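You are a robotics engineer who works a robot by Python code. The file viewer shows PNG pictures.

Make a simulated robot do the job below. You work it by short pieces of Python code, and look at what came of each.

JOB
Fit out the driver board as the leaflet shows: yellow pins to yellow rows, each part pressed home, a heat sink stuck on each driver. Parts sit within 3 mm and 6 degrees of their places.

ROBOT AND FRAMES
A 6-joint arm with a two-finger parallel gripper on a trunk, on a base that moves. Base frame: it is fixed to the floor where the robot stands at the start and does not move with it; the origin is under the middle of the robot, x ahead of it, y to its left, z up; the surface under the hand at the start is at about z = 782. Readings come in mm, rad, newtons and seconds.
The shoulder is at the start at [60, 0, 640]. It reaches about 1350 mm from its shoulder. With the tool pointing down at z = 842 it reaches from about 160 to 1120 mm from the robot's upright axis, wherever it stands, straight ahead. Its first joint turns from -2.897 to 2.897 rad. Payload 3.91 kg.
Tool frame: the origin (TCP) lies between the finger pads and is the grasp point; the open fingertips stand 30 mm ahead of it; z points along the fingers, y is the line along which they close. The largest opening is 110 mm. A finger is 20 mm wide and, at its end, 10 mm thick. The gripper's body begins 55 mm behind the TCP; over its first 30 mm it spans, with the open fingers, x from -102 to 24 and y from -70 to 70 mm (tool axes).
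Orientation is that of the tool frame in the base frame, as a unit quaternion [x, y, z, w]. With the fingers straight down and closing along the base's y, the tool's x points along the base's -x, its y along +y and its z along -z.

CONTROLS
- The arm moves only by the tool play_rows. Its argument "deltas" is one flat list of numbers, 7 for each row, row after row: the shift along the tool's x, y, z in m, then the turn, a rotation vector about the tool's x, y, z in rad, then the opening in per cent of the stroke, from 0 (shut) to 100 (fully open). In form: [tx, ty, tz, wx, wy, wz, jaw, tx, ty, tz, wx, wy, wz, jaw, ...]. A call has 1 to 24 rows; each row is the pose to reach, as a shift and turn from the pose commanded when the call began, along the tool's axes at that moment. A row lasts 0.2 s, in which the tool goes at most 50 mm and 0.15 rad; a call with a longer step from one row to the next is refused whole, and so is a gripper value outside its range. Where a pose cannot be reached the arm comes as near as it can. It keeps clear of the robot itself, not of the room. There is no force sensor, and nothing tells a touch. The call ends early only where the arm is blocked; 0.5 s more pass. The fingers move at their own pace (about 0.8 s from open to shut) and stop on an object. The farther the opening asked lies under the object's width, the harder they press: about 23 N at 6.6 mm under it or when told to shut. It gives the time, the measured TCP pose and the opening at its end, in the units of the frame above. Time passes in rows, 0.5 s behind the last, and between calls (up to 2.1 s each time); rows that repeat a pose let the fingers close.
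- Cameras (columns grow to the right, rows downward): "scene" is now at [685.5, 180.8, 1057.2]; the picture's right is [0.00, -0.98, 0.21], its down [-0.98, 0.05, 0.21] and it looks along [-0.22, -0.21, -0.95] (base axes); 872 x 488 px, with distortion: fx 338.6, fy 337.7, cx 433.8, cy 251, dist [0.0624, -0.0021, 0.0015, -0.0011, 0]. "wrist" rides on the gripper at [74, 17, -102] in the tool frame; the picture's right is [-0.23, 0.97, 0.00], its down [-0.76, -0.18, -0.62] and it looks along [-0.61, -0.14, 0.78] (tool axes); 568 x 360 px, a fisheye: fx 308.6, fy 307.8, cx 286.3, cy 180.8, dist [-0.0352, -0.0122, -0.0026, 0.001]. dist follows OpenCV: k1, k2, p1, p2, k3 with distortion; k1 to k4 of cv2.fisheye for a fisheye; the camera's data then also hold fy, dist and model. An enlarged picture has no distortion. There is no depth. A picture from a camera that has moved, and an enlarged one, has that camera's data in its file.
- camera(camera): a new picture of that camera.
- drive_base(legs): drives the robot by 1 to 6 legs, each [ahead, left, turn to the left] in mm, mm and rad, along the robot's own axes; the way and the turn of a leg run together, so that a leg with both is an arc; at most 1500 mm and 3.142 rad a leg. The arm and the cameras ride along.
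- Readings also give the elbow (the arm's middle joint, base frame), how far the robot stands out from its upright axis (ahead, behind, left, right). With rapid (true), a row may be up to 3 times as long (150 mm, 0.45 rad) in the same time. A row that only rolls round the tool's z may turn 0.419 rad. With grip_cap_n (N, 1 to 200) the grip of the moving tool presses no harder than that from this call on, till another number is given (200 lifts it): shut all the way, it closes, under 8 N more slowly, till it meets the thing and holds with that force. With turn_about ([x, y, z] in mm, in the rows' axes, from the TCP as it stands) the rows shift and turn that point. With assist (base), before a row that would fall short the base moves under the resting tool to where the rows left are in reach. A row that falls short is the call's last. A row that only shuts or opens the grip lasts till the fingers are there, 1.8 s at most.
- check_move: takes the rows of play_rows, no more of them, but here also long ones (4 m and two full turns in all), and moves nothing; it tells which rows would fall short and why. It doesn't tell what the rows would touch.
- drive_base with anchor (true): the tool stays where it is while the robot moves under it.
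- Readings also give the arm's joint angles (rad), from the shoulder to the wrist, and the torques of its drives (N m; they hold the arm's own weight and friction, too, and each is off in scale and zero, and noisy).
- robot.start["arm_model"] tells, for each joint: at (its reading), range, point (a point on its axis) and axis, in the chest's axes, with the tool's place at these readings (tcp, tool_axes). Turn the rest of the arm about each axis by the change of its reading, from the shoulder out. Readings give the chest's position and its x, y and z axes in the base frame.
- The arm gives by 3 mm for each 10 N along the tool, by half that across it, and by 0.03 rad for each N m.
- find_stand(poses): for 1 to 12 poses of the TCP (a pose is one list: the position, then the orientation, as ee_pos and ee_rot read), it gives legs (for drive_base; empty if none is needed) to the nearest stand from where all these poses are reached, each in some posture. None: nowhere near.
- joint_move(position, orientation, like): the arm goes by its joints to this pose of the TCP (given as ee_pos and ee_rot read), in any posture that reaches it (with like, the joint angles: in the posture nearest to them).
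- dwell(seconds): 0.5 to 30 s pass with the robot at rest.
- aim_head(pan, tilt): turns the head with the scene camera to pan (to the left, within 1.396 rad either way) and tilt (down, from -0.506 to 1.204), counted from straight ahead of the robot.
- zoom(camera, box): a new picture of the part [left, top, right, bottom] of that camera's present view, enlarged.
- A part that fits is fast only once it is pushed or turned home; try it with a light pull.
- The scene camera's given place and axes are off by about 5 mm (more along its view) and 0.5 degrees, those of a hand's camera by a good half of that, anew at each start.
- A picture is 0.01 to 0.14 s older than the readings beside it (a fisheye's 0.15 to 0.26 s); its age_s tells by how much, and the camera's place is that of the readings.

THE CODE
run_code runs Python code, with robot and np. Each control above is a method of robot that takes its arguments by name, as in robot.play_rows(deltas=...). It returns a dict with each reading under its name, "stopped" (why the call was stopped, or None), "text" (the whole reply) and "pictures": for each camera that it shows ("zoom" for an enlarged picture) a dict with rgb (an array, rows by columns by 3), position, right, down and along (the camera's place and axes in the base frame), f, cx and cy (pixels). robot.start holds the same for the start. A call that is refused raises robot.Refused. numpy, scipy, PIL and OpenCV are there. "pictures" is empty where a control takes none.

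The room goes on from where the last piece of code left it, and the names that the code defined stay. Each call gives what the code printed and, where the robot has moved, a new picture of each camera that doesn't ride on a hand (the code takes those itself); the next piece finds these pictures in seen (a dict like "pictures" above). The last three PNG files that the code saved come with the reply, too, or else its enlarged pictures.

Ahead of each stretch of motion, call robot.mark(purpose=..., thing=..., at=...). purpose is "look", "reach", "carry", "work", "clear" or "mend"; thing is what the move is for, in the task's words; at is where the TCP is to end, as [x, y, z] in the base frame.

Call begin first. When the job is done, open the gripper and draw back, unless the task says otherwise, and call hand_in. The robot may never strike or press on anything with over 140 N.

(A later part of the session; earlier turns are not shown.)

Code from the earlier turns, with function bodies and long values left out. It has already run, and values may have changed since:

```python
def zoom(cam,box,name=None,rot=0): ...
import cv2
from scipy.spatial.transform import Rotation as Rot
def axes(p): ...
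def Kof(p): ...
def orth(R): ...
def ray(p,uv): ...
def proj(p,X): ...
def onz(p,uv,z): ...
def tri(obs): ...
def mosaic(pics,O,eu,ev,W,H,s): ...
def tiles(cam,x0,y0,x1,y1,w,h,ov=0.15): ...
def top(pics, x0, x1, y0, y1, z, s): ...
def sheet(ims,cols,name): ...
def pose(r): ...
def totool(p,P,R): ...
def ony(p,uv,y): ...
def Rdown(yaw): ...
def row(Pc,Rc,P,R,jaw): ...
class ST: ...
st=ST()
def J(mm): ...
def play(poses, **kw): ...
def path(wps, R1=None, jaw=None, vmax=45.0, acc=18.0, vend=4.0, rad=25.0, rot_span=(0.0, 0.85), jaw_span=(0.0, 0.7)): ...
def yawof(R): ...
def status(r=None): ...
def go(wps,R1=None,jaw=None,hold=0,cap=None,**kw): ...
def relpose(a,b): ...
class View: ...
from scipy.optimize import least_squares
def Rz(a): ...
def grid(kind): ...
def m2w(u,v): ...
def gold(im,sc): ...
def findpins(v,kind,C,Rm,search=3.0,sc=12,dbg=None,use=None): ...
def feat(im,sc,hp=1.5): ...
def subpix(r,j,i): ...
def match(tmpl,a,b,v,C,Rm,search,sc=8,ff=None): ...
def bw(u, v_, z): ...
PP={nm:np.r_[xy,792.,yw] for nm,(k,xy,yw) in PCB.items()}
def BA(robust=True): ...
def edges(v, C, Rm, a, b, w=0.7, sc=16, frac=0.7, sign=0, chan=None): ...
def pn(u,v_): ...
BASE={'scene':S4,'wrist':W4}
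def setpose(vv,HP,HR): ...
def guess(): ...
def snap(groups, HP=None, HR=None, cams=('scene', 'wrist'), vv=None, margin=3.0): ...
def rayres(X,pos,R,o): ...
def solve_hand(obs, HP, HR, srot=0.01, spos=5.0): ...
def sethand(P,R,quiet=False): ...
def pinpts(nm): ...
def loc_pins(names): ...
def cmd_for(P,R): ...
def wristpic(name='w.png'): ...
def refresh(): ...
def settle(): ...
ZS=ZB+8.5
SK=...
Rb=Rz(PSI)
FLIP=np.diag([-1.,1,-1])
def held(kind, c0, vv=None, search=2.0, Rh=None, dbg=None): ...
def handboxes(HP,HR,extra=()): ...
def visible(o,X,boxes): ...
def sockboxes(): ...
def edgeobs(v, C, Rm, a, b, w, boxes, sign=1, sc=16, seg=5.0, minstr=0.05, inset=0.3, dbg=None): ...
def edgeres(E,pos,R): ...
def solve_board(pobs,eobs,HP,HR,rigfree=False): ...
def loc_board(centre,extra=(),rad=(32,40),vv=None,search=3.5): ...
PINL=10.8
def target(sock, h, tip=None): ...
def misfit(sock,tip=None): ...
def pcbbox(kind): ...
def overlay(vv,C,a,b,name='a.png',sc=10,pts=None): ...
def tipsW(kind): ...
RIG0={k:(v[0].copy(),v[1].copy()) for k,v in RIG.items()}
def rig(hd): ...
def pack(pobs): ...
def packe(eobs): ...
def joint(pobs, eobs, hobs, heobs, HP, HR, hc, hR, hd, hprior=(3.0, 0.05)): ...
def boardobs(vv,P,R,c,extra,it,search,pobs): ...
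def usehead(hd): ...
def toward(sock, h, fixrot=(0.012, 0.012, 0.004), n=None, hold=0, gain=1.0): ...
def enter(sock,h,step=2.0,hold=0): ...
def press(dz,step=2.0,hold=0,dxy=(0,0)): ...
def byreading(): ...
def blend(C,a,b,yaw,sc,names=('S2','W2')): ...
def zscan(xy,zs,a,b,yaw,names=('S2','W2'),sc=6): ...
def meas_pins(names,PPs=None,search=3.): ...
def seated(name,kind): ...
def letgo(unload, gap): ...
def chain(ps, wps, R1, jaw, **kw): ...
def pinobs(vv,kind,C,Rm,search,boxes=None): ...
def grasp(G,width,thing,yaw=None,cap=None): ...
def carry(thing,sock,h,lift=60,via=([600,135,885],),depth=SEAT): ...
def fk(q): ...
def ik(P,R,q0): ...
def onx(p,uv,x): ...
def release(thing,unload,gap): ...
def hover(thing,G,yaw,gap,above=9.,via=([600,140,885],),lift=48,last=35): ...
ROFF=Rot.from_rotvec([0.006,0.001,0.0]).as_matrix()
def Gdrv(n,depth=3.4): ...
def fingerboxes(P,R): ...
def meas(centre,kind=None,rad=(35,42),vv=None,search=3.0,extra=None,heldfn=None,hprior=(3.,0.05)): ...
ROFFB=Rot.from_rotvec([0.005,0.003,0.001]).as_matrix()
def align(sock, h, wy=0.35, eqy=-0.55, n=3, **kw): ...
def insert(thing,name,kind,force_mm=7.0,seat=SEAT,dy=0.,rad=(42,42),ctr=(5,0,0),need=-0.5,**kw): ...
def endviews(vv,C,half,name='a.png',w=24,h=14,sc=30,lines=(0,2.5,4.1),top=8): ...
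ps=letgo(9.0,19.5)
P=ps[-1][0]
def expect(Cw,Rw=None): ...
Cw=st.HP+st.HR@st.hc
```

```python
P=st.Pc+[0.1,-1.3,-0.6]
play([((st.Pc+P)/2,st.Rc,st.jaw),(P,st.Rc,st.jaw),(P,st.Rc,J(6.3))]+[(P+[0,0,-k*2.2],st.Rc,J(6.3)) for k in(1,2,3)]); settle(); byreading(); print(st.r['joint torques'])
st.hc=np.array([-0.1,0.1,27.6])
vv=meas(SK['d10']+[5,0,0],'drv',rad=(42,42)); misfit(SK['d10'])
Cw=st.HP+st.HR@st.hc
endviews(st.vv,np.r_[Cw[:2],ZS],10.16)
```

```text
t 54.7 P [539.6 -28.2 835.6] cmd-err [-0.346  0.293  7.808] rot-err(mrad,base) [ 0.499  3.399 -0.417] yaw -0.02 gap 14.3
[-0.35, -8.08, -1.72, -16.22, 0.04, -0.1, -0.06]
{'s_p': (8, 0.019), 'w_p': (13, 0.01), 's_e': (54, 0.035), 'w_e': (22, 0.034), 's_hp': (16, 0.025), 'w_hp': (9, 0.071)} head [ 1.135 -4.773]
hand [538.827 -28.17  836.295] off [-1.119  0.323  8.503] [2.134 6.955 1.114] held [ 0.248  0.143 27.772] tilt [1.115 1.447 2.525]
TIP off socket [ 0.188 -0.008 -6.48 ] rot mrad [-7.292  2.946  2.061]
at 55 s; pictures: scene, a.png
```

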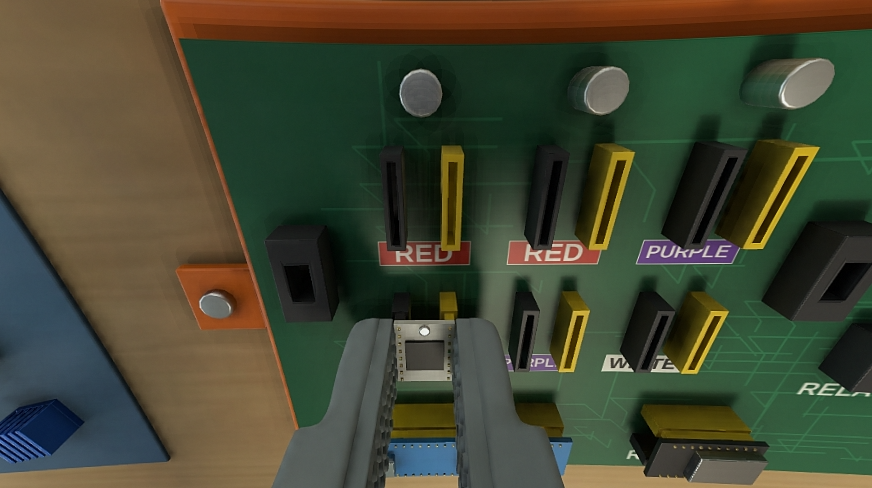

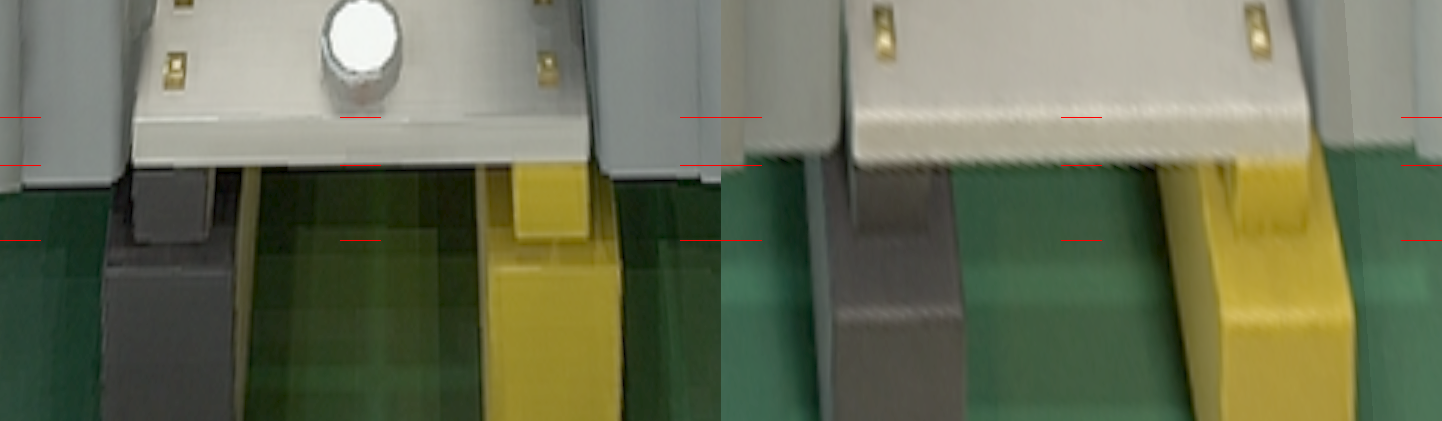

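```python
SEAT=-6.45
OFFM=np.array([-1.7,1.1,1.4])
OFFB=np.array([-1.2,-1.3,1.7])
def fetch(n,thing,depth=2.4,gap=24,**kw):
    hover(thing,Gdrv(n,depth),PP[n][3],gap,above=8.5,**kw)
    vv=meas_pins([n]); d=Gdrv(n,depth)-st.HP; assert np.hypot(d[0],d[1])<3.5 and -11<d[2]<-6,d
    r=grasp(Gdrv(n,depth),15.3,thing,PP[n][3]); assert 13.5<r['finger_gap']<15.6
    st.HP,st.HR=guess(); held('drv',[0,0,30-depth-0.3],search=1.2)
    st.tip=np.array([0,0,-PINL]); assert 26.2<st.hc[2]<28.8, 'grip height'
def place(thing,name,kind='drv',via=([590,135,885],),tol=(0.3,0.3),rad=(42,42),ctr=(5,0,0),**kw):
    sock=SK[name]
    carry(thing,sock,3.2,via=via)
    meas(sock+ctr,kind,rad=rad,**kw); e,rv=misfit(sock)
    for k in range(3):
        if abs(e[0])<tol[0] and abs(e[1])<tol[1] and e[2]<2.2: return True
        align(sock,1.0 if k==0 else 0.8,fixrot=(0.025,0.025,0.014),wy=0.35 if k==0 else 0.7)
        meas(sock+ctr,kind,rad=rad,**kw); e,rv=misfit(sock)
    return abs(e[0])<tol[0] and abs(e[1])<tol[1]
seated('d10','drv')
release('white driver',6.5,23)
fetch('purple2','purple driver',gap=23)
print(place('purple driver','d11'))
overlay(st.vv,SK['d11'],40,40,pts=tipsW('drv'),sc=12)
```

```text
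t 58.5 P [637.7 279.5 830.4] cmd-err [ 0.058 -0.654  3.143] rot-err(mrad,base) [-1.997  1.039 -4.645] yaw -0.018 gap 23.4
t 59.0 P [637.8 279.5 830.4] cmd-err [ 0.158 -0.654  3.143] rot-err(mrad,base) [-1.997  1.039 -4.645] yaw -0.018 gap 23.4
{'s_p': (16, 0.016), 'w_p': (16, 0.009)} head [ 0.81  -3.784]
hand [636.066 281.16  830.441] off cmd [-1.576  1.006  3.184] off reading [-1.734  1.66   0.041] rot off cmd mrad [ 2.741  6.584 -4.482] off reading [4.751 5.534 0.155]
t 60.2 P [637.9 280.9 820.2] cmd-err [0.382 0.651 3.227] rot-err(mrad,base) [-1.989  3.069  5.348] yaw -0.008 gap 14.5
held [ 0.346  0.331 27.134] tilt mrad (part axes) [-101.9     18.771    8.458] {'scene': (14, 0.176), 'wrist': (12, 0.17)}
t 64.0 P [537.9 -64.3 845.3] cmd-err [-0.748 -0.139  1.835] rot-err(mrad,base) [ 3.255 -3.01  -4.877] yaw -0.0308 gap 14.5
t 64.5 P [537.9 -64.2 845.3] cmd-err [-0.748 -0.039  1.835] rot-err(mrad,base) [ 3.255 -3.01  -4.877] yaw -0.0308 gap 14.5
{'s_p': (16, 0.029), 'w_p': (18, 0.091), 's_e': (63, 0.033), 'w_e': (25, 0.049), 's_hp': (14, 0.173), 'w_hp': (9, 0.205)} head [ 1.635 -5.729]
hand [536.435 -63.563 845.9  ] off [-2.214  0.598  2.436] [ 7.94   0.955 -2.686] held [ 0.087  0.181 27.563] tilt [-92.446  13.149   0.313]
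TIP off socket [-0.637  1.986  3.51 ] rot mrad [ 12.479  -7.227 -12.024]
shift [ 0.601 -1.251 -2.51 ] turn [0. 0. 0.]
t 65.6 P [539.  -65.1 842.6] cmd-err [-0.25   0.312  1.645] rot-err(mrad,base) [ 3.255 -3.01  -4.877] yaw -0.0308 gap 14.5
{'s_p': (12, 0.045), 'w_p': (16, 0.079), 's_e': (57, 0.041), 'w_e': (26, 0.048), 's_hp': (14, 0.161), 'w_hp': (9, 0.193)} head [ 1.712 -5.447]
hand [537.201 -64.768 843.624] off [-2.049  0.644  2.669] [ 8.606  0.32  -2.463] held [ 0.087  0.173 27.498] tilt [-91.49   13.312  -0.561]
TIP off socket [0.169 0.816 1.3  ] rot mrad [ 14.126  -7.643 -12.657]
shift [-0.184 -0.455 -0.5  ] turn [0. 0. 0.]
t 66.9 P [538.7 -65.1 842.2] cmd-err [-0.366  0.767  1.745] rot-err(mrad,base) [ 3.255 -3.01  -4.877] yaw -0.0308 gap 14.5
{'s_p': (11, 0.044), 'w_p': (16, 0.083), 's_e': (57, 0.037), 'w_e': (23, 0.049), 's_hp': (14, 0.176), 'w_hp': (9, 0.197)} head [ 1.679 -5.428]
hand [536.963 -65.103 842.395] off [-2.102  0.764  1.939] [ 8.515 -0.594 -2.409] held [ 0.114  0.172 27.501] tilt [-96.595  16.129   0.989]
TIP off socket [-0.084  0.42   0.066] rot mrad [  8.951  -5.797 -10.959]
shift [ 0.077 -0.027  0.734] turn [0. 0. 0.]
t 68.0 P [539.2 -65.6 840.3] cmd-err [ 0.057  0.294 -0.889] rot-err(mrad,base) [ 3.255 -3.01  -4.877] yaw -0.0308 gap 14.5
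{'s_p': (11, 0.037), 'w_p': (16, 0.085), 's_e': (57, 0.038), 'w_e': (25, 0.053), 's_hp': (14, 0.164), 'w_hp': (9, 0.185)} head [ 1.792 -5.325]
hand [537.846 -65.284 842.356] off [-1.297  0.61   1.167] [ 8.215 -0.078 -2.458] held [ 0.114  0.157 27.486] tilt [-94.659  15.267  -0.811]
TIP off socket [0.79  0.247 0.04 ] rot mrad [ 10.59   -6.066 -12.829]
False
at 68 s; pictures: scene, a.png
```

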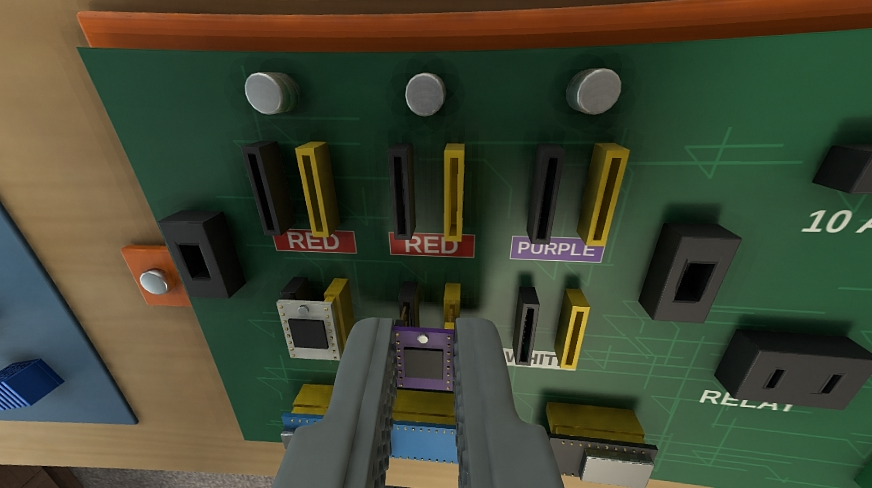

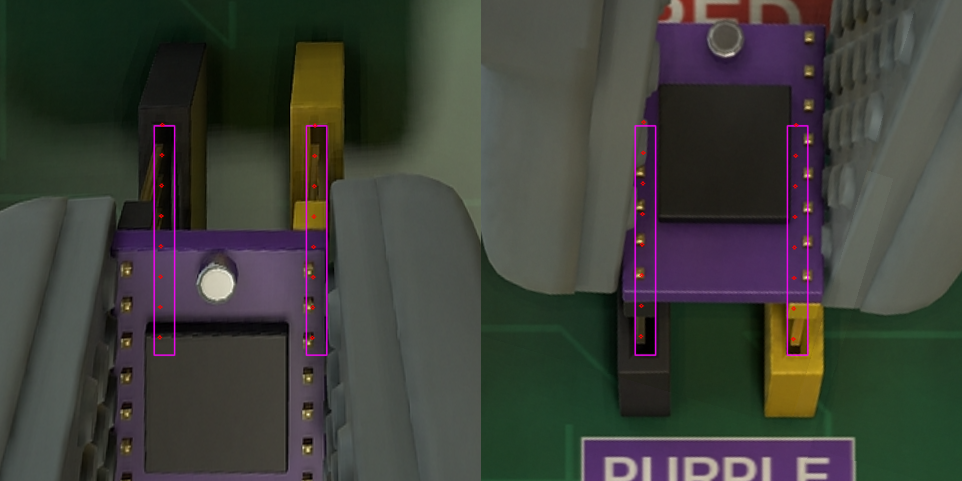

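```python
def meas(centre,kind=None,rad=(35,42),vv=None,search=3.0,extra=None,heldfn=None,hprior=(3.,0.05),check=True):
    P,R=guess(); c=np.array(centre,float); hc,hR,hd=st.hc,st.hR,st.hd; pobs=[]
    if vv is None: vv=snap([[c+[sx*rad[0],sy*rad[1],0] for sx in(-1,1) for sy in(-1,1)]],P,R,margin=0)
    else: setpose(vv,P,R)
    st.vv=vv
    for it in range(4):
        st.hc,st.hR=hc,hR
        ex=extra() if extra else (pcbbox(kind) if kind else [])
        pobs,eobs=boardobs(vv,P,R,c,ex,it,search,pobs)
        hobs=pinobs(vv,kind,P+R@hc,R@hR,3.0 if it<2 else 0.6,fingerboxes(P,R)) if kind else []
        heobs={}
        if heldfn: hobs,heobs=heldfn(vv,P,R,hc,hR,it)
        P,R,hc,hR,hd,info=joint(pobs,eobs,hobs,heobs,P,R,hc,hR,hd,hprior); usehead(hd); setpose(vv,P,R)
    st.hc,st.hR=hc,hR; st.info=info; print(info,'head',hd*1000); sethand(P,R,True); print('hand',P,'off',st.off,Rot.from_matrix(st.roff).as_rotvec()*1000,end=' ')
    if kind or heldfn: print('held',hc,'tilt',Rot.from_matrix(FLIP.T@hR).as_rotvec()*1000)
    if check and kind=='drv': assert info['s_hp'][0]>=15 and info['s_hp'][1]<0.08 and info['w_hp'][1]<0.12,'poor fit'
    return vv
st.hR=FLIP.copy(); st.hc=np.array([0.3,0.1,27.4])
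vv=meas(SK['d11']+[5,0,0],'drv',vv=st.vv,check=False); misfit(SK['d11'])
overlay(st.vv,SK['d11'],40,40,pts=tipsW('drv'),sc=12)
```

```text
{'s_p': (11, 0.025), 'w_p': (16, 0.069), 's_e': (58, 0.037), 'w_e': (25, 0.048), 's_hp': (16, 0.033), 'w_hp': (9, 0.018)} head [ 1.574 -5.341]
hand [537.849 -65.293 842.349] off [-1.294  0.6    1.16 ] [ 7.924  0.059 -2.613] held [ 1.029  0.301 25.93 ] tilt [-97.946  -2.604   5.332]
TIP off socket [0.036 0.181 1.578] rot mrad [  6.836 -24.075  -7.823]
at 68 s; pictures: a.png
```

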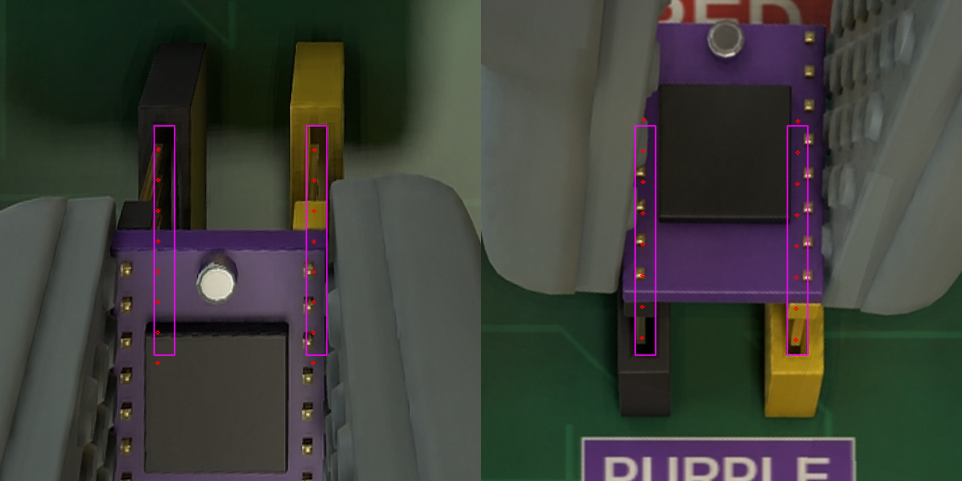

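```python
ok=insert('purple driver','d11','drv',force_mm=4.5,seat=-5.6,dy=-0.05); print(ok)
Cw=st.HP+st.HR@st.hc
endviews(st.vv,np.r_[Cw[:2],ZS],10.16)
```

```text
shift [-0.04  -0.23  -4.578]
t 69.7 P [538.8 -67.2 838.7] cmd-err [-0.303 -1.076  2.088] rot-err(mrad,base) [ 3.255 -3.01  -4.877] yaw -0.0308 gap 14.5
{'s_p': (12, 0.027), 'w_p': (16, 0.086), 's_e': (59, 0.034), 'w_e': (23, 0.053), 's_hp': (16, 0.029), 'w_hp': (9, 0.015)} head [ 1.588 -5.675]
hand [538.067 -65.531 839.929] off [-1.036  0.593  3.317] [ 9.432 -0.868 -2.727] held [ 0.999  0.31  25.981] tilt [-98.016  -4.264   5.18 ]
TIP off socket [ 0.34   0.016 -0.887] rot mrad [  8.283 -26.619  -8.196]
t 71.3 P [540.5 -65.2 835.5] cmd-err [1.567 0.928 5.945] rot-err(mrad,base) [ 3.255 -3.01  -4.877] yaw -0.0308 gap 14.5
[-0.02, -8.97, -1.16, -17.08, -0.39, 0.02, 0.0]
{'s_p': (11, 0.035), 'w_p': (17, 0.053), 's_e': (57, 0.036), 'w_e': (23, 0.042), 's_hp': (16, 0.029), 'w_hp': (9, 0.021)} head [ 1.591 -5.475]
hand [537.998 -65.551 836.235] off [-0.935  0.577  6.68 ] [ 9.548 -2.037 -2.501] held [ 1.025  0.316 25.946] tilt [-96.574  -2.578   4.485]
TIP off socket [ 0.269  0.017 -4.546] rot mrad [  9.887 -26.075  -8.561]
give 5.520244005042741
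False
at 71 s; pictures: scene, a.png
```

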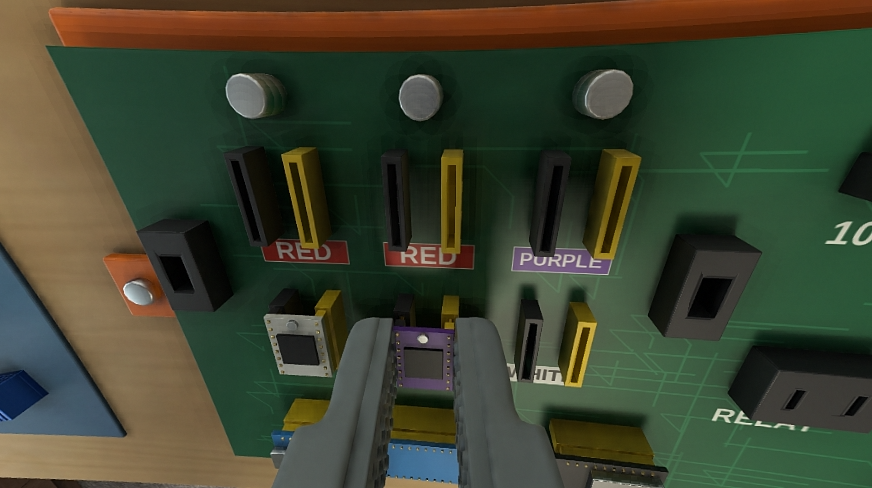

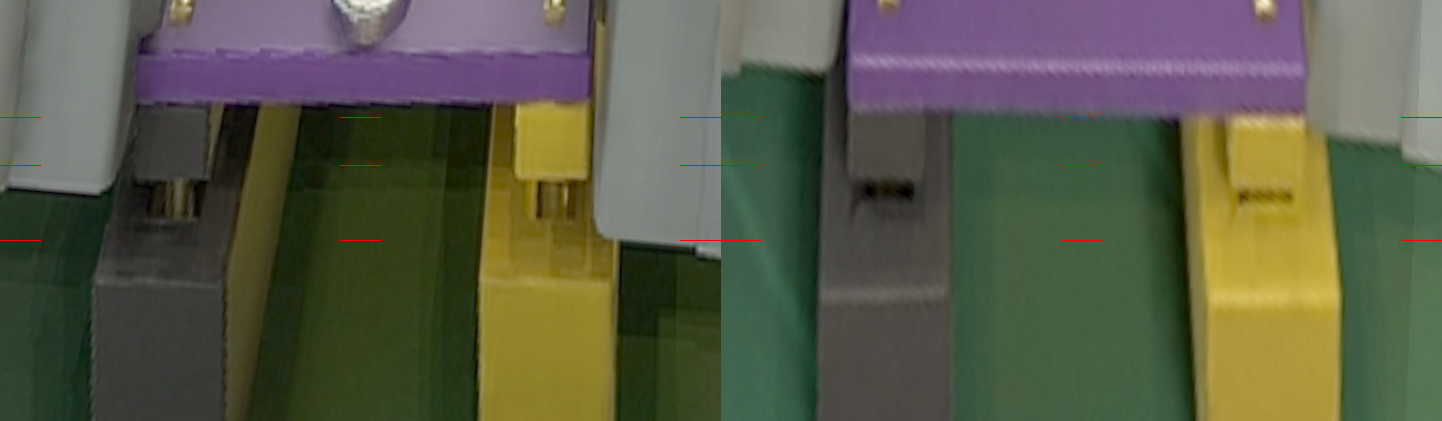

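```python
Cw=st.HP+st.HR@st.hc; Rw=st.HR@st.hR
robot.mark(purpose='mend',thing='purple driver',at=[float(x) for x in Cw+[0,0,27.5]])
ps=letgo(5.2,22); P0_,R0_,j=ps[-1]
st.off=np.array([-1.3,0.3,1.3]); st.roff=Rot.from_rotvec([0.004,0.003,0.0]).as_matrix()
Pc,Rc=cmd_for(Cw+[0,0,27.5],Rb@FLIP); rv=Rot.from_matrix(Rc@R0_.T).as_rotvec()
for a in(0.25,0.6,0.87,1.0): ps.append((P0_+(Pc-P0_)*[a,a,min(1,2*a)],Rot.from_rotvec(rv*a).as_matrix()@R0_,j))
play(ps); settle(); byreading(); st.HP,st.HR=guess(); expect(Cw,Rw)
vv=meas(SK['d11']+[5,0,0],'drv',rad=(42,42),check=False); misfit(SK['d11'])
Cw=st.HP+st.HR@st.hc
endviews(st.vv,np.r_[Cw[:2],ZS],10.16)
```

```text
t 74.0 P [539.2 -61.8 836.6] cmd-err [ 0.234  0.962 -0.053] rot-err(mrad,base) [ 4.006  2.992 -4.002] yaw -0.022 gap 22.3
{'s_p': (9, 0.021), 'w_p': (17, 0.043), 's_e': (58, 0.03), 'w_e': (20, 0.044), 's_hp': (16, 0.027), 'w_hp': (16, 0.023)} head [ 1.652 -4.49 ]
hand [537.807 -62.616 837.708] off [-1.159  0.146  1.055] [ 9.153  5.656 -3.054] held [ 0.12   0.049 27.304] tilt [  2.824 -25.246  -5.923]
TIP off socket [ 0.179  0.034 -4.595] rot mrad [  7.877 -22.481  -9.047]
at 74 s; pictures: scene, a.png
```

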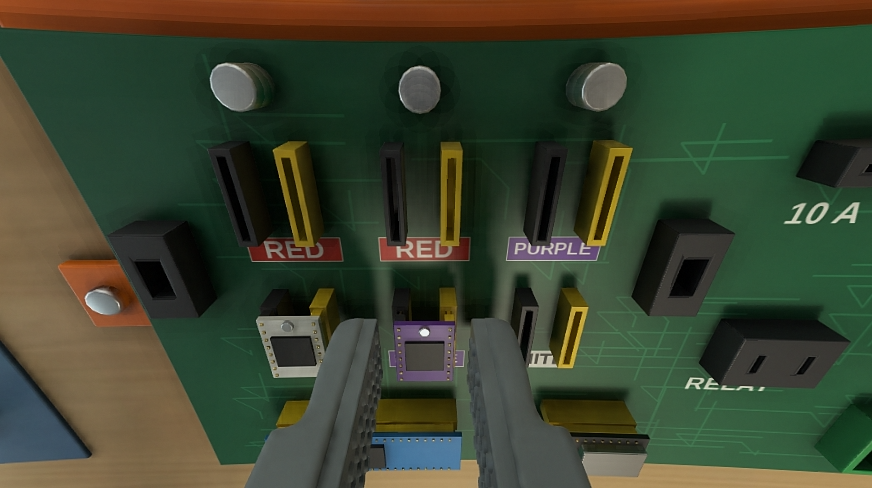

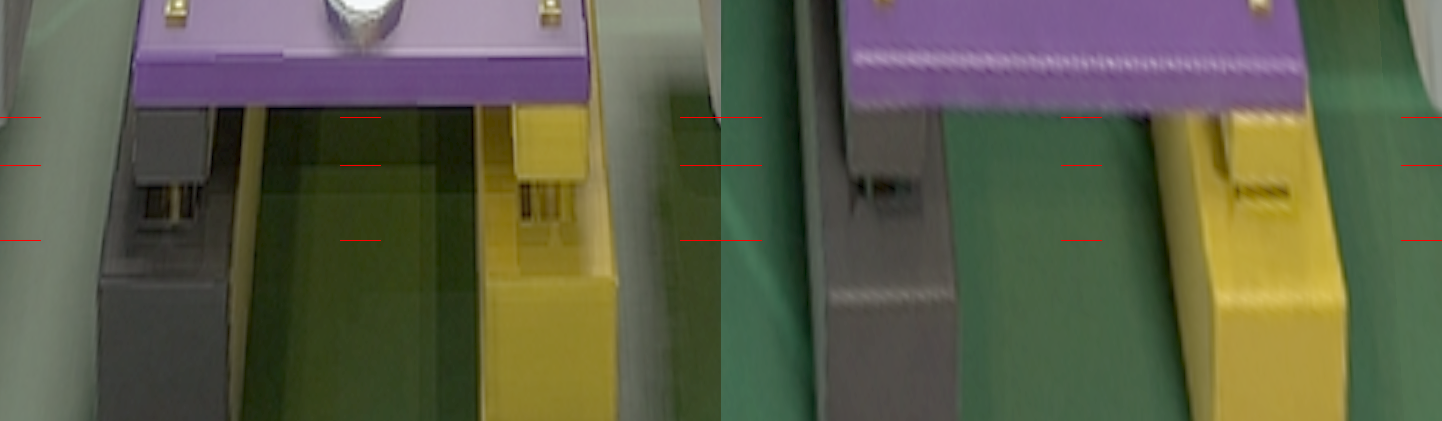

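```python
def press(dz,step=2.0,hold=0,dxy=(0,0),rv=(0,0,0),**kw):
    n=int(np.ceil(abs(dz)/step)); ps=[]; arm=st.HR@st.hc; rv=np.array(rv,float)
    for k in range(1,n+1):
        Q=Rot.from_rotvec(rv*min(1,1.5*k/n)).as_matrix()
        ps.append((st.Pc+np.array([dxy[0],dxy[1],-dz])*k/n+arm-Q@arm,Q@st.Rc,st.jaw))
    return play(ps+[ps[-1]]*hold,**kw)
def softclose():
    r=play([(st.Pc,st.Rc,0.)],grip_cap_n=5); print('soft',r['t'],r['finger_gap'])
    r=play([(st.Pc,st.Rc,0.)],grip_cap_n=200); status(); return r
robot.mark(purpose='work',thing='purple driver',at=[float(x) for x in st.HP-[0,0,1.9]])
softclose()
press(9.0,rv=(0,0.018,0)); settle(); byreading(); print(st.r['joint torques'])
vv=meas(SK['d11']+[5,0,0],'drv',rad=(42,42),check=False); misfit(SK['d11'])
Cw=st.HP+st.HR@st.hc
endviews(st.vv,np.r_[Cw[:2],ZS],10.16)
```

```text
soft 74.7 15.2
t 75.5 P [539.  -61.9 836.4] cmd-err [ 0.034  0.862 -0.253] rot-err(mrad,base) [7.982 0.964 0.008] yaw -0.018 gap 14.5
t 77.2 P [540.1 -63.1 835.1] cmd-err [ 0.643 -0.338  7.455] rot-err(mrad,base) [ 0.129  1.03  -2.041] yaw -0.02 gap 14.5
[-0.36, -6.36, -1.17, -16.13, 0.03, -1.02, 0.0]
{'s_p': (10, 0.03), 'w_p': (17, 0.063), 's_e': (61, 0.033), 'w_e': (27, 0.072), 's_hp': (16, 0.022), 'w_hp': (9, 0.043)} head [ 1.111 -5.14 ]
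hand [538.47  -62.518 835.75 ] off [-0.987  0.244  8.104] [ 4.49   5.261 -0.357] held [-0.134  0.124 27.198] tilt [  5.116 -20.114  -1.017]
TIP off socket [ 0.373  0.055 -6.448] rot mrad [ 5.231  0.153 -1.346]
at 77 s; pictures: scene, a.png
```

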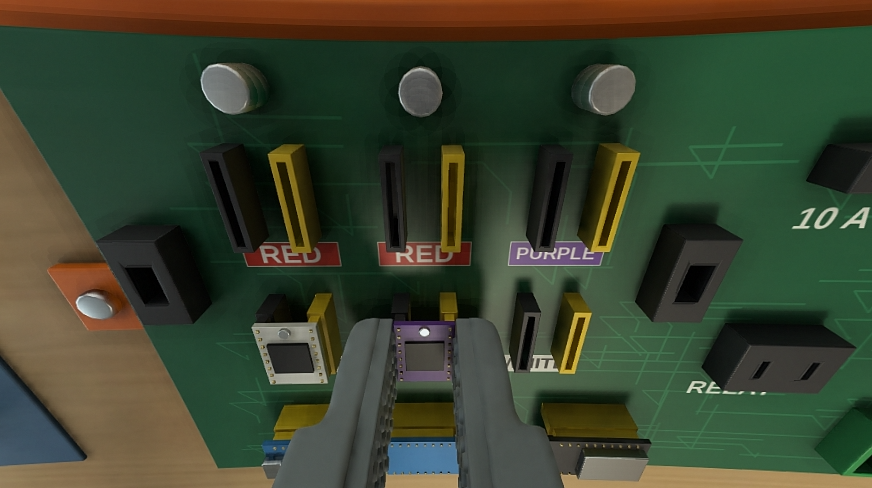

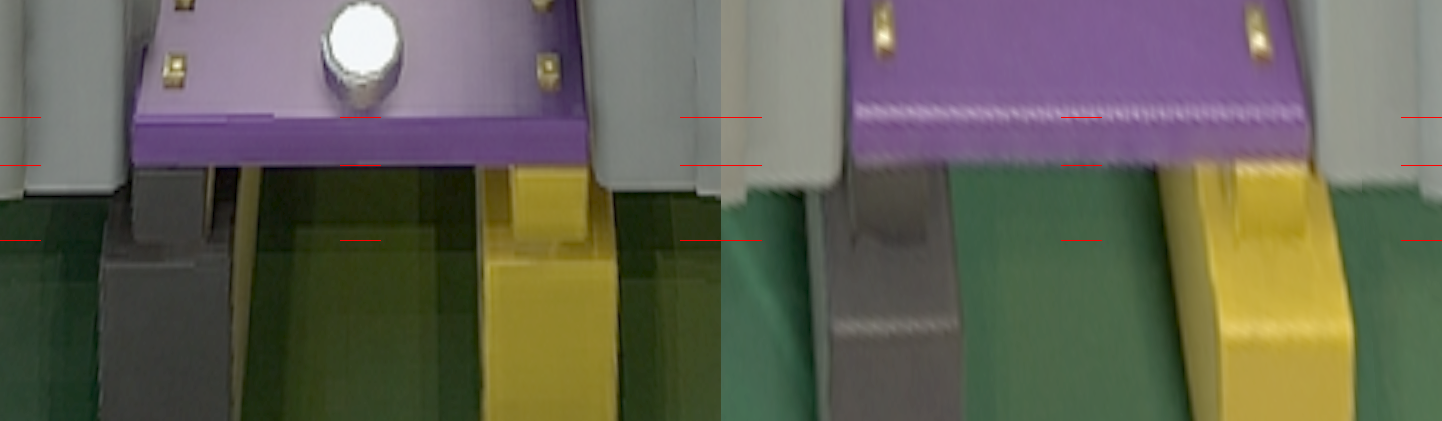

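```python
def boxpts(x,y,z,n=7): return np.array([[a,b,c] for a in np.linspace(*x,n) for b in np.linspace(*y,n) for c in np.linspace(*z,2*n)])
HANDPTS=np.vstack([boxpts((-22,22),(-60,60),(-100,-55)),np.array([[55*np.cos(a),55*np.sin(a),z] for a in np.linspace(0,6.28,24) for z in np.linspace(-290,-100,20)]),boxpts((-113,-40),(-40,40),(-170,-50)),boxpts((-90,-45),(-25,25),(-50,-18)),boxpts((24,95),(-5,40),(-125,-80)),boxpts((-10,10),(-35,35),(-55,30))])
def leafclear(ps):
    best=1e9
    for P,R,j in ps:
        X=HANDPTS@R.T+P; u=(X[:,0]-647)*0.5+(X[:,2]-782)*0.866; n=-(X[:,0]-647)*0.866+(X[:,2]-782)*0.5
        d=np.sqrt(np.maximum(X[:,1]-41,0)**2+np.maximum(u-303,0)**2+np.maximum(abs(n+3)-5,0)**2); best=min(best,d.min())
    return best
_go=go
def go(wps,R1=None,jaw=None,hold=0,cap=None,minclear=5,**kw):
    c=leafclear(path(wps,R1,jaw,**kw)); print('leaflet clearance',round(c,1)); assert c>minclear
    return _go(wps,R1,jaw,hold,cap,**kw)
def grasp(G,width,thing,yaw=None):
    Rc=st.Rc
    if yaw is not None and abs(yaw-yawof(st.HR))>0.015: Rc=Rz(yaw-yawof(st.HR))@st.Rc
    Pc=st.Pc+(np.array(G)-st.HP); robot.mark(purpose='reach',thing=thing,at=[float(x) for x in G])
    ps=path([Pc],Rc,vmax=9,vend=2); r=play(ps+[ps[-1]]+[(Pc,Rc,0.)],grip_cap_n=5); print('soft',r['t'],r['finger_gap'])
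    assert abs(r['finger_gap']-width)<2.0
    r=play([(Pc,Rc,0.)],grip_cap_n=200); status(); return r
def hover(thing,G,yaw,gap,above=9.,via=([600,140,885],),lift=48,last=(0,0,35)):
    st.off=OFFM.copy(); st.roff=ROFF.copy()
    Pc,Rc=cmd_for(np.array(G)+[0,0,above],Rdown(yaw))
    robot.mark(purpose='reach',thing=thing,at=[float(x) for x in G])
    go([st.Pc+[0,0,lift]]+[np.array(v,float) for v in via]+[Pc+last,Pc],Rc,J(gap),rad=35,rot_span=(0.15,0.8),jaw_span=(0.2,0.7),vend=1.5); settle()
def fetch(n,thing,depth=2.5,gap=23,**kw):
    hover(thing,Gdrv(n,depth),PP[n][3],gap,above=8.0,**kw)
    vv=meas_pins([n]); d=Gdrv(n,depth)-st.HP; assert np.hypot(d[0],d[1])<3.5 and -11<d[2]<-5,d
    r=grasp(Gdrv(n,depth),15.3,thing,PP[n][3]); assert 13.5<r['finger_gap']<15.6
    st.HP,st.HR=guess(); held('drv',[0,0,30-depth-0.3],search=3.0)
    st.tip=np.array([0,0,-PINL])
DRV={'d10':np.array([0.19,-0.01]),'d11':np.array([0.37,0.05])}
seated('d11','drv')
release('purple driver',6.2,23)
fetch('white2','white driver',via=([590,140,885],[690,160,875]),last=(-3,14,22))
```

```text
leaflet clearance 5.6
t 81.3 P [749.  109.9 828.3] cmd-err [1.07  0.647 1.738] rot-err(mrad,base) [ 2.034  0.467 -2.585] yaw 0.2609 gap 23.4
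t 81.8 P [748.9 109.8 828.2] cmd-err [0.97  0.547 1.638] rot-err(mrad,base) [ 2.034  0.467 -2.585] yaw 0.2609 gap 23.4
{'s_p': (16, 0.012), 'w_p': (16, 0.02)} head [-0.621  2.123]
hand [747.408 111.262 827.4  ] off cmd [-0.522  2.009  0.838] off reading [-1.492  1.462 -0.8  ] rot off cmd mrad [ 3.628 -4.372  1.555] off reading [ 1.589 -4.845  4.135]
soft 84.2 14.8
t 84.9 P [747.6 108.5 821.1] cmd-err [0.847 0.156 1.976] rot-err(mrad,base) [0.05  0.216 1.382] yaw 0.2648 gap 14.5
held [ 1.006  0.139 28.756] tilt mrad (part axes) [-2.478 26.648 -2.291] {'scene': (16, 0.184), 'wrist': (12, 0.21)}
at 85 s; pictures: scene, 601_zoom.png, 604_zoom.png, 605_zoom.png
```

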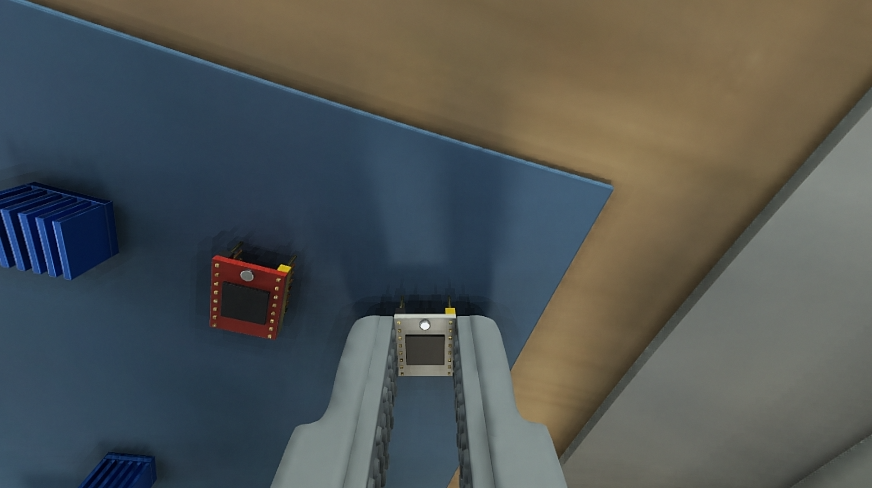

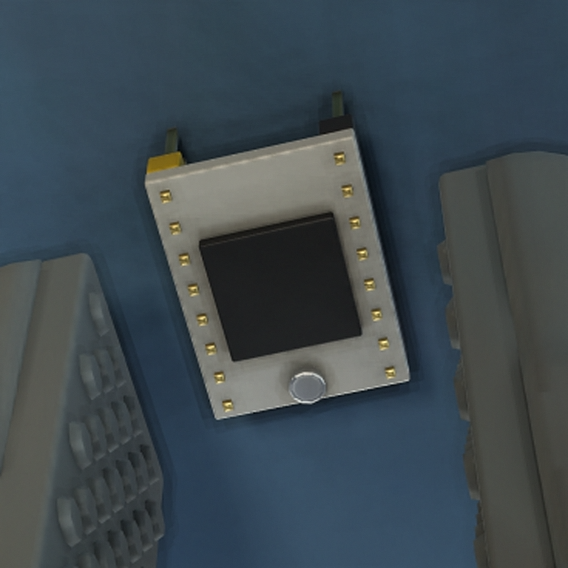

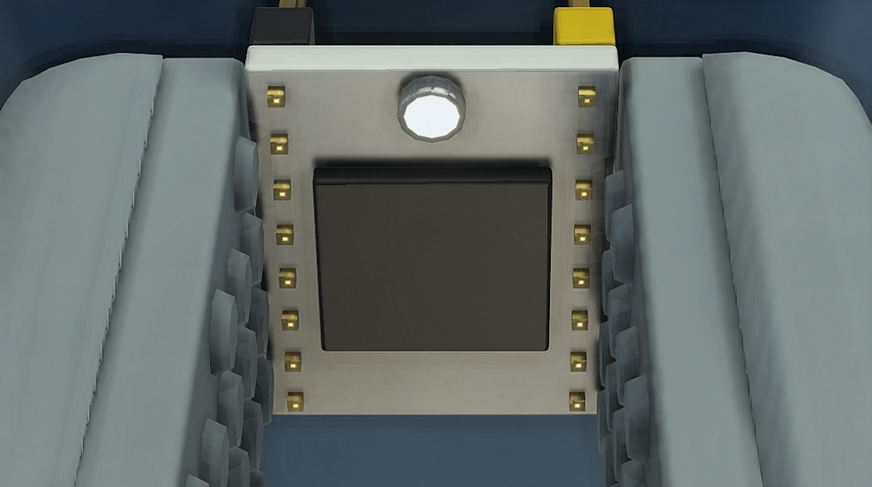

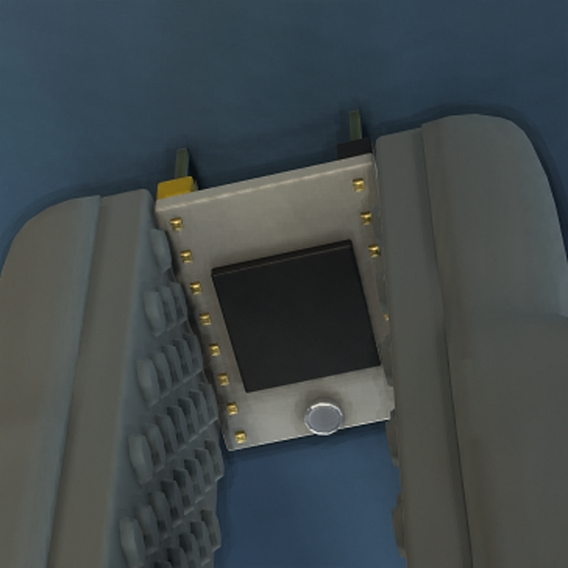

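```python
def held(kind,c0,search=3.0):
    P,R=st.HP,st.HR; hc=np.array(c0,float); hR=FLIP.copy(); hd=st.hd
    vv=snap([(grid(kind)@hR.T+hc)@R.T+P],P,R,margin=4)
    for it in range(3):
        hobs=pinobs(vv,kind,P+R@hc,R@hR,search if it<2 else 0.6,fingerboxes(P,R))
        _,_,hc,hR,hd,info=joint([],{},hobs,{},P,R,hc,hR,hd); usehead(hd); setpose(vv,P,R)
    st.hc,st.hR=hc,hR; st.vv=vv; print('held',hc,'tilt',Rot.from_matrix(FLIP.T@hR).as_rotvec()*1000,info,'head',hd*1000)
    assert info['s_hp'][0]>=15 and info['s_hp'][1]<0.08
held('drv',[0.5,0.1,28.5])
assert st.hc[2]<29.0
def carry(thing,sock,h,lift=(0,0,60),via=([600,135,885],),depth=None):
    st.off=OFFB.copy(); st.roff=ROFFB.copy()
    P,R=target(sock,h); Pc,Rc=cmd_for(P,R)
    lift=np.atleast_2d(np.array(lift,float))
    robot.mark(purpose='carry',thing=thing,at=[float(x) for x in target(sock,SEAT if depth is None else depth)[0]])
    go([st.Pc+l for l in lift]+[np.array(v,float) for v in via]+[Pc+[0,0,40],Pc],Rc,rad=35,rot_span=(0.15,0.8),vend=1.5); settle()
def place(thing,name,kind='drv',via=([590,135,885],),lift=(0,0,60),tol=(0.3,0.3),rad=(42,42),ctr=(5,0,0),depth=None,**kw):
    sock=SK[name]
    carry(thing,sock,3.2,via=via,lift=lift,depth=depth)
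    meas(sock+ctr,kind,rad=rad,**kw); e,rv=misfit(sock)
    for k in range(3):
        if abs(e[0])<tol[0] and abs(e[1])<tol[1] and e[2]<2.4: return True
        align(sock,1.1 if k==0 else 0.9,fixrot=(0.025,0.025,0.014),wy=0.4 if k==0 else 1.0)
        meas(sock+ctr,kind,rad=rad,**kw); e,rv=misfit(sock)
    return abs(e[0])<tol[0] and abs(e[1])<tol[1]
OFFB=np.array([-1.5,-0.7,1.9]); ROFFB=Rot.from_rotvec([0.005,0.003,0.0]).as_matrix()
ok=place('white driver','d12',lift=[(0,3,14),(-12,30,40)],via=([670,155,880],[580,130,885])); print(ok)
overlay(st.vv,SK['d12'],40,40,pts=tipsW('drv'),sc=12)
```

```text
held [ 2.792  0.549 25.431] tilt [ 0.78  26.463 -2.4  ] {'s_hp': (16, 0.022), 'w_hp': (8, 0.048)} head [-2.424 23.061]
leaflet clearance 7.8
t 88.1 P [538.6 -99.4 842.9] cmd-err [-2.026 -3.164  1.101] rot-err(mrad,base) [ 3.893 -2.517  5.598] yaw -0.01 gap 14.5
t 88.6 P [538.7 -99.4 842.9] cmd-err [-1.926 -3.164  1.101] rot-err(mrad,base) [ 3.893 -2.517  5.598] yaw -0.01 gap 14.5
{'w_p': (19, 0.04), 's_e': (32, 0.048), 'w_e': (19, 0.063), 's_hp': (16, 0.037), 'w_hp': (9, 0.067)} head [ 0.316 11.279]
hand [538.333 -97.527 843.819] off [-2.293 -1.291  2.02 ] [-1.264  2.612  2.054] held [ 2.067  0.307 26.734] tilt [-3.469 17.512  0.715]
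TIP off socket [ 0.094 -1.131  2.035] rot mrad [-10.524  -9.455   5.152]
shift [-0.074  0.688 -0.935] turn [0. 0. 0.]
t 90.0 P [541.2 -97.6 842.4] cmd-err [ 0.648 -2.051  1.536] rot-err(mrad,base) [ 3.893 -2.517  5.598] yaw -0.01 gap 14.5
{'w_p': (21, 0.048), 's_e': (35, 0.056), 'w_e': (18, 0.042), 's_hp': (16, 0.057), 'w_hp': (9, 0.08)} head [0.842 8.181]
hand [539.273 -96.609 842.795] off [-1.28  -1.06   1.931] [0.515 1.563 2.886] held [ 1.822  0.222 27.249] tilt [-6.297 20.894  1.745]
TIP off socket [ 1.278 -0.245  0.502] rot mrad [-11.574  -7.101   6.949]
shift [-1.273  0.268  0.398] turn [0. 0. 0.]
t 91.1 P [539.1 -96.2 842.6] cmd-err [-0.179 -0.92   1.338] rot-err(mrad,base) [ 3.893 -2.517  5.598] yaw -0.01 gap 14.5
{'s_p': (9, 0.041), 'w_p': (21, 0.062), 's_e': (48, 0.031), 'w_e': (16, 0.027), 's_hp': (8, 0.056), 'w_hp': (8, 0.543)} head [ 1.165 -5.371]
hand [537.96  -95.853 843.004] off [-1.319 -0.573  1.742] [5.003 1.07  4.104] held [ 3.999 -0.23  32.948] tilt [-31.19   80.529  -3.617]
Traceback (most recent call last):
  File "code58", line 28, in <module>
    ok=place('white driver','d12',lift=[(0,3,14),(-12,30,40)],via=([670,155,880],[580,130,885])); print(ok)
  File "code58", line 25, in place
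    meas(sock+ctr,kind,rad=rad,**kw); e,rv=misfit(sock)
    ~~~~^^^^^^^^^^^^^^^^^^^^^^^^^^^^
  File "code53", line 17, in meas
    if check and kind=='drv': assert info['s_hp'][0]>=15 and info['s_hp'][1]<0.08 and info['w_hp'][1]<0.12,'poor fit'
                                     ^^^^^^^^^^^^^^^^^^^^^^^^^^^^^^^^^^^^^^^^^^^^^^^^^^^^^^^^^^^^^^^^^^^^^
AssertionError: poor fit
at 91 s; pictures: scene, 636_zoom.png, 637_zoom.png, 638_zoom.png
```

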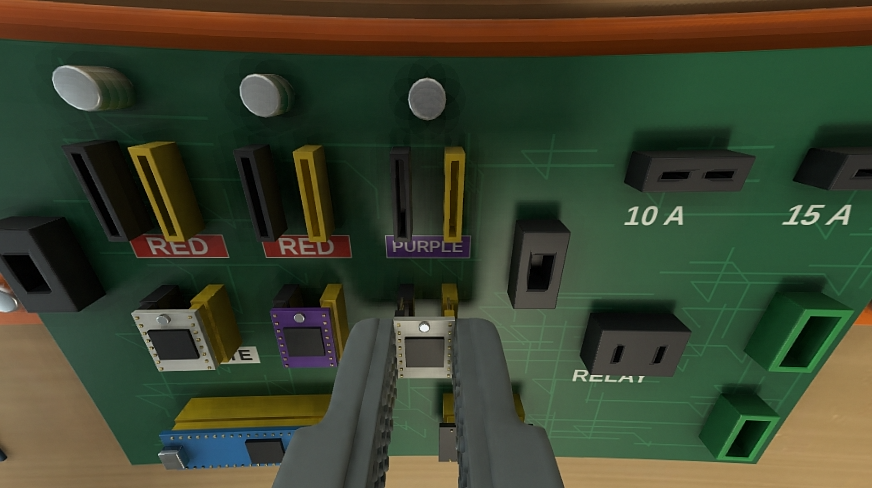

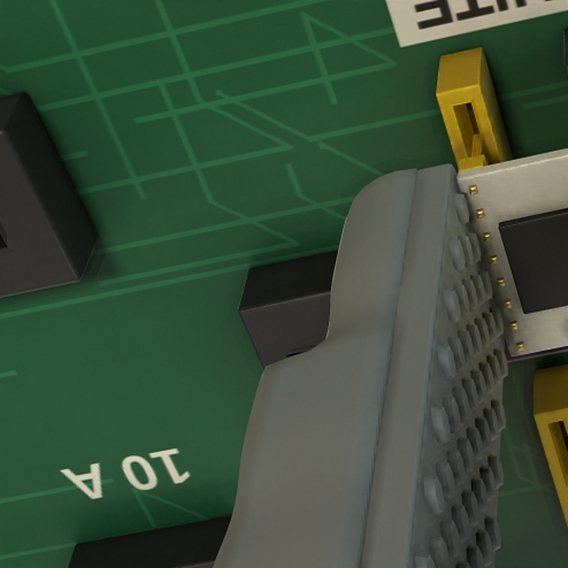

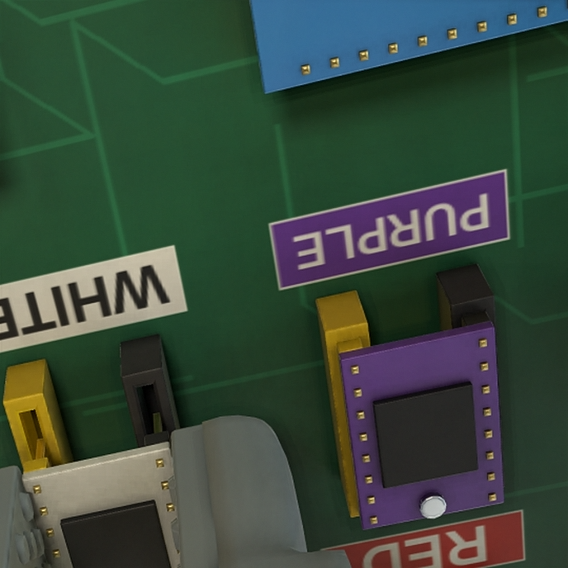

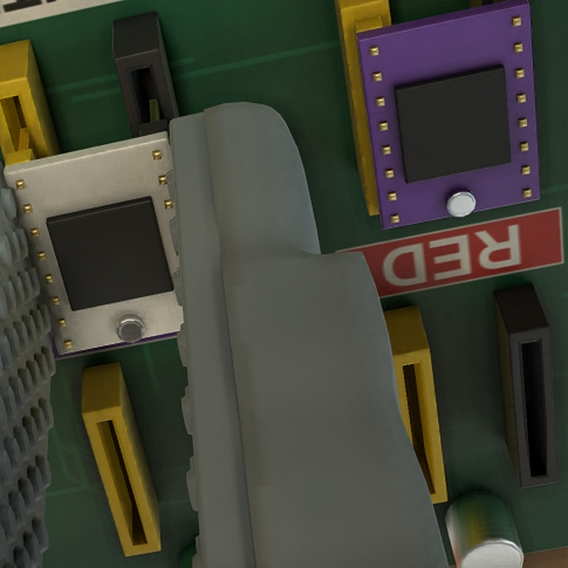

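```python
def tipedge(v,dbg=None):
    # z (hand frame, head at zero) at which the fingertips' far lower edge shows in the scene camera
    w=View('t','scene',BASE['scene'],v.tiles); w.pos,w.R=RIG0['scene']; g=st.r['finger_gap']/2; zs=[]; sc=30
    for s in(1,-1):
        im,ok=w.rect([-9.7,s*(g+1.7),27.5],[0,s,0],[0,0,1.],2.0,5,sc)
        if not ok.all(): continue
        if dbg is not None: dbg.append(im)
        for band in np.array_split(im.astype(np.float32),3,axis=1):
            pr=cv2.GaussianBlur(band.mean(1),(0,0),sigmaX=1e-3,sigmaY=1.2); d=np.linalg.norm(np.gradient(pr,axis=0),axis=1); lo,hi=int(1.0*sc),int(4.2*sc)
            m=d[lo:hi].max(); ks=[k for k in range(lo,hi) if d[k]>=d[k-1] and d[k]>=d[k+1] and d[k]>max(0.45*m,1.0)]
            if ks: zs.append(27.5+ks[0]/sc)
    return np.array(zs)
def z_of_tilt(t):
    G=rig([0.001,t])['scene']; X=np.array([-9.7,10,ZT]); ray_=RIG0['scene'][1]@(G[1].T@(X-G[0])); o=RIG0['scene'][0]
    return (o+ray_*(-9.7-o[0])/ray_[0])[2]
dbg=[]; zs=tipedge(st.vv['scene'],dbg); print(zs)
ZT=30.; ZT=30+np.median(zs)-z_of_tilt(-0.0053); print(ZT,z_of_tilt(-0.0053),z_of_tilt(0))
def headprior(vv):
    zs=tipedge(vv['scene']); 
    if len(zs)>=3:
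        z=np.median(zs); zs=zs[abs(zs-z)<0.15]
    if len(zs)<3: st.hprior=(np.array([0.001,-0.004]),np.array([0.0015,0.003])); print('no tip edge'); return
    t=(zs.mean()-z_of_tilt(0))/(z_of_tilt(0.01)-z_of_tilt(0))*0.01
    st.hprior=(np.array([0.001,t]),np.array([0.0012,0.0005])); usehead(st.hprior[0])
def joint(pobs,eobs,hobs,heobs,HP,HR,hc,hR,hd,hprior=(3.,0.05)):
    D=pack(pobs);E=packe(eobs);Hh=pack(hobs);HE=packe(heobs)
    def un(x): return HP+x[:3],Rot.from_rotvec(x[3:6]/100).as_matrix()@HR,hc+x[6:9],Rot.from_rotvec(x[9:12]/100).as_matrix()@hR,x[12:14]/100
    def parts(x):
        P,R,c,Q,h=un(x); G=rig(h); o={}
        for k,(X,q) in D.items(): o[k[0]+'_p']=rayres(X,P+R@G[k][0],R@G[k][1],q)
        for k in E: o[k[0]+'_e']=edgeres(E[k],P+R@G[k][0],R@G[k][1])[:,None]
        for k,(X,q) in Hh.items(): o[k[0]+'_hp']=rayres(X@Q.T+c,G[k][0],G[k][1],q)
        for k in HE: o[k[0]+'_he']=edgeres(HE[k],Q.T@(G[k][0]-c),Q.T@G[k][1])[:,None]
        return o
    def res(x):
        pr=np.r_[x[:3]/4,x[3:6]/0.6,x[6:9]/hprior[0],x[9:12]/100/hprior[1],(x[12:14]/100-st.hprior[0])/st.hprior[1]]
        return np.concatenate([v.ravel()/0.06 for v in parts(x).values()]+[np.repeat(pr/4,16)])
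    x=np.r_[np.zeros(12),np.array(hd)*100]
    s=least_squares(res,x,loss='soft_l1'); s=least_squares(res,s.x,loss='cauchy',f_scale=2.)
    info={k:(len(v),round(float(np.median(np.linalg.norm(v,axis=1))),3)) for k,v in parts(s.x).items()}
    return un(s.x)+(info,)
CHIPT=np.ones((int(12*6)+1,int(11.4*6)+1),np.float32); CHIPT[6:-6,4:-4]=0
def chipshift(v,C,Rm,search):
    Cc=np.asarray(C)+Rm[:,2]*0.4; im,ok=v.patch(Cc,(CHIPT.shape[1]-1)/6+2*search,12+2*search,6,Rm)
    f=im.astype(np.float32); f=np.log(f.max(2)+10)+2.0*(f.max(2)-f.min(2))/(f.max(2)+10)
    r=cv2.matchTemplate(f,CHIPT,cv2.TM_CCOEFF_NORMED); j,i=np.unravel_index(r.argmax(),r.shape)
    return Rm@np.array([search-j/6,search-i/6,0]),r[j,i]
def pinobs(vv,kind,C,Rm,search,boxes=None):
    G=grid(kind); out=[]; boxes=list(boxes or [])
    if kind=='radio': boxes.append((C+Rm@[0,-4.9,1.2],Rm,np.array([6.7,10.2,1.7])))
    for cam,v in vv.items():
        use=None if not boxes else set(np.where(visible(v.pos,G@Rm.T+C,boxes))[0]); Cv,s_=C,search
        if kind=='drv' and search>1.3:
            d,sco=chipshift(v,C,Rm,4); Cv=C+d; s_=0.9
            if sco<0.5: print('chip?',cam,sco)
        o=findpins(v,kind,Cv,Rm,search=s_,use=use)
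        if len(o)>=4: out+=[(cam,G[k],o[k]) for k in o]
    return out
_snap=snap
def snap(groups,HP=None,HR=None,**kw):
    if HP is None: HP,HR=guess()
    vv=_snap(groups,HP,HR,**kw)
    if len(tipedge(vv['scene']))<6:
        g=st.r['finger_gap']/2
        tips=[np.array([[-9.7,s*(g+y),z] for y in(1,4.5) for z in(27,33)])@HR.T+HP for s in(1,-1)]
        _snap([np.vstack(tips)] if g<13 else tips,HP,HR,cams=('scene',),vv=vv,margin=1.)
    headprior(vv); setpose(vv,HP,HR); return vv
headprior(st.vv); print(st.hprior)
st.hc=np.array([0.6,0.1,29.]); st.hR=FLIP.copy()
vv=meas(SK['d12']+[5,0,0],'drv',vv=st.vv,check=False); misfit(SK['d12'])
overlay(st.vv,SK['d12'],40,40,pts=tipsW('drv'),sc=12); sheet(dbg,2,'b.png')
```

```text
[29.067 29.    29.    29.   ]
30.426531917330742 28.99077366561618 30.41520796368578
(array([ 0.001, -0.005]), array([0.001, 0.001]))
{'s_p': (9, 0.038), 'w_p': (21, 0.057), 's_e': (46, 0.037), 'w_e': (18, 0.024), 's_hp': (16, 0.03), 'w_hp': (9, 0.035)} head [ 1.024 -5.193]
hand [537.943 -95.864 842.95 ] off [-1.336 -0.583  1.688] [4.854 0.181 4.075] held [-0.995  0.169 27.706] tilt [-5.618 -0.9    1.427]
TIP off socket [3.049 0.615 0.286] rot mrad [ -6.454 -30.213   7.814]
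at 91 s; pictures: a.png, b.png
```

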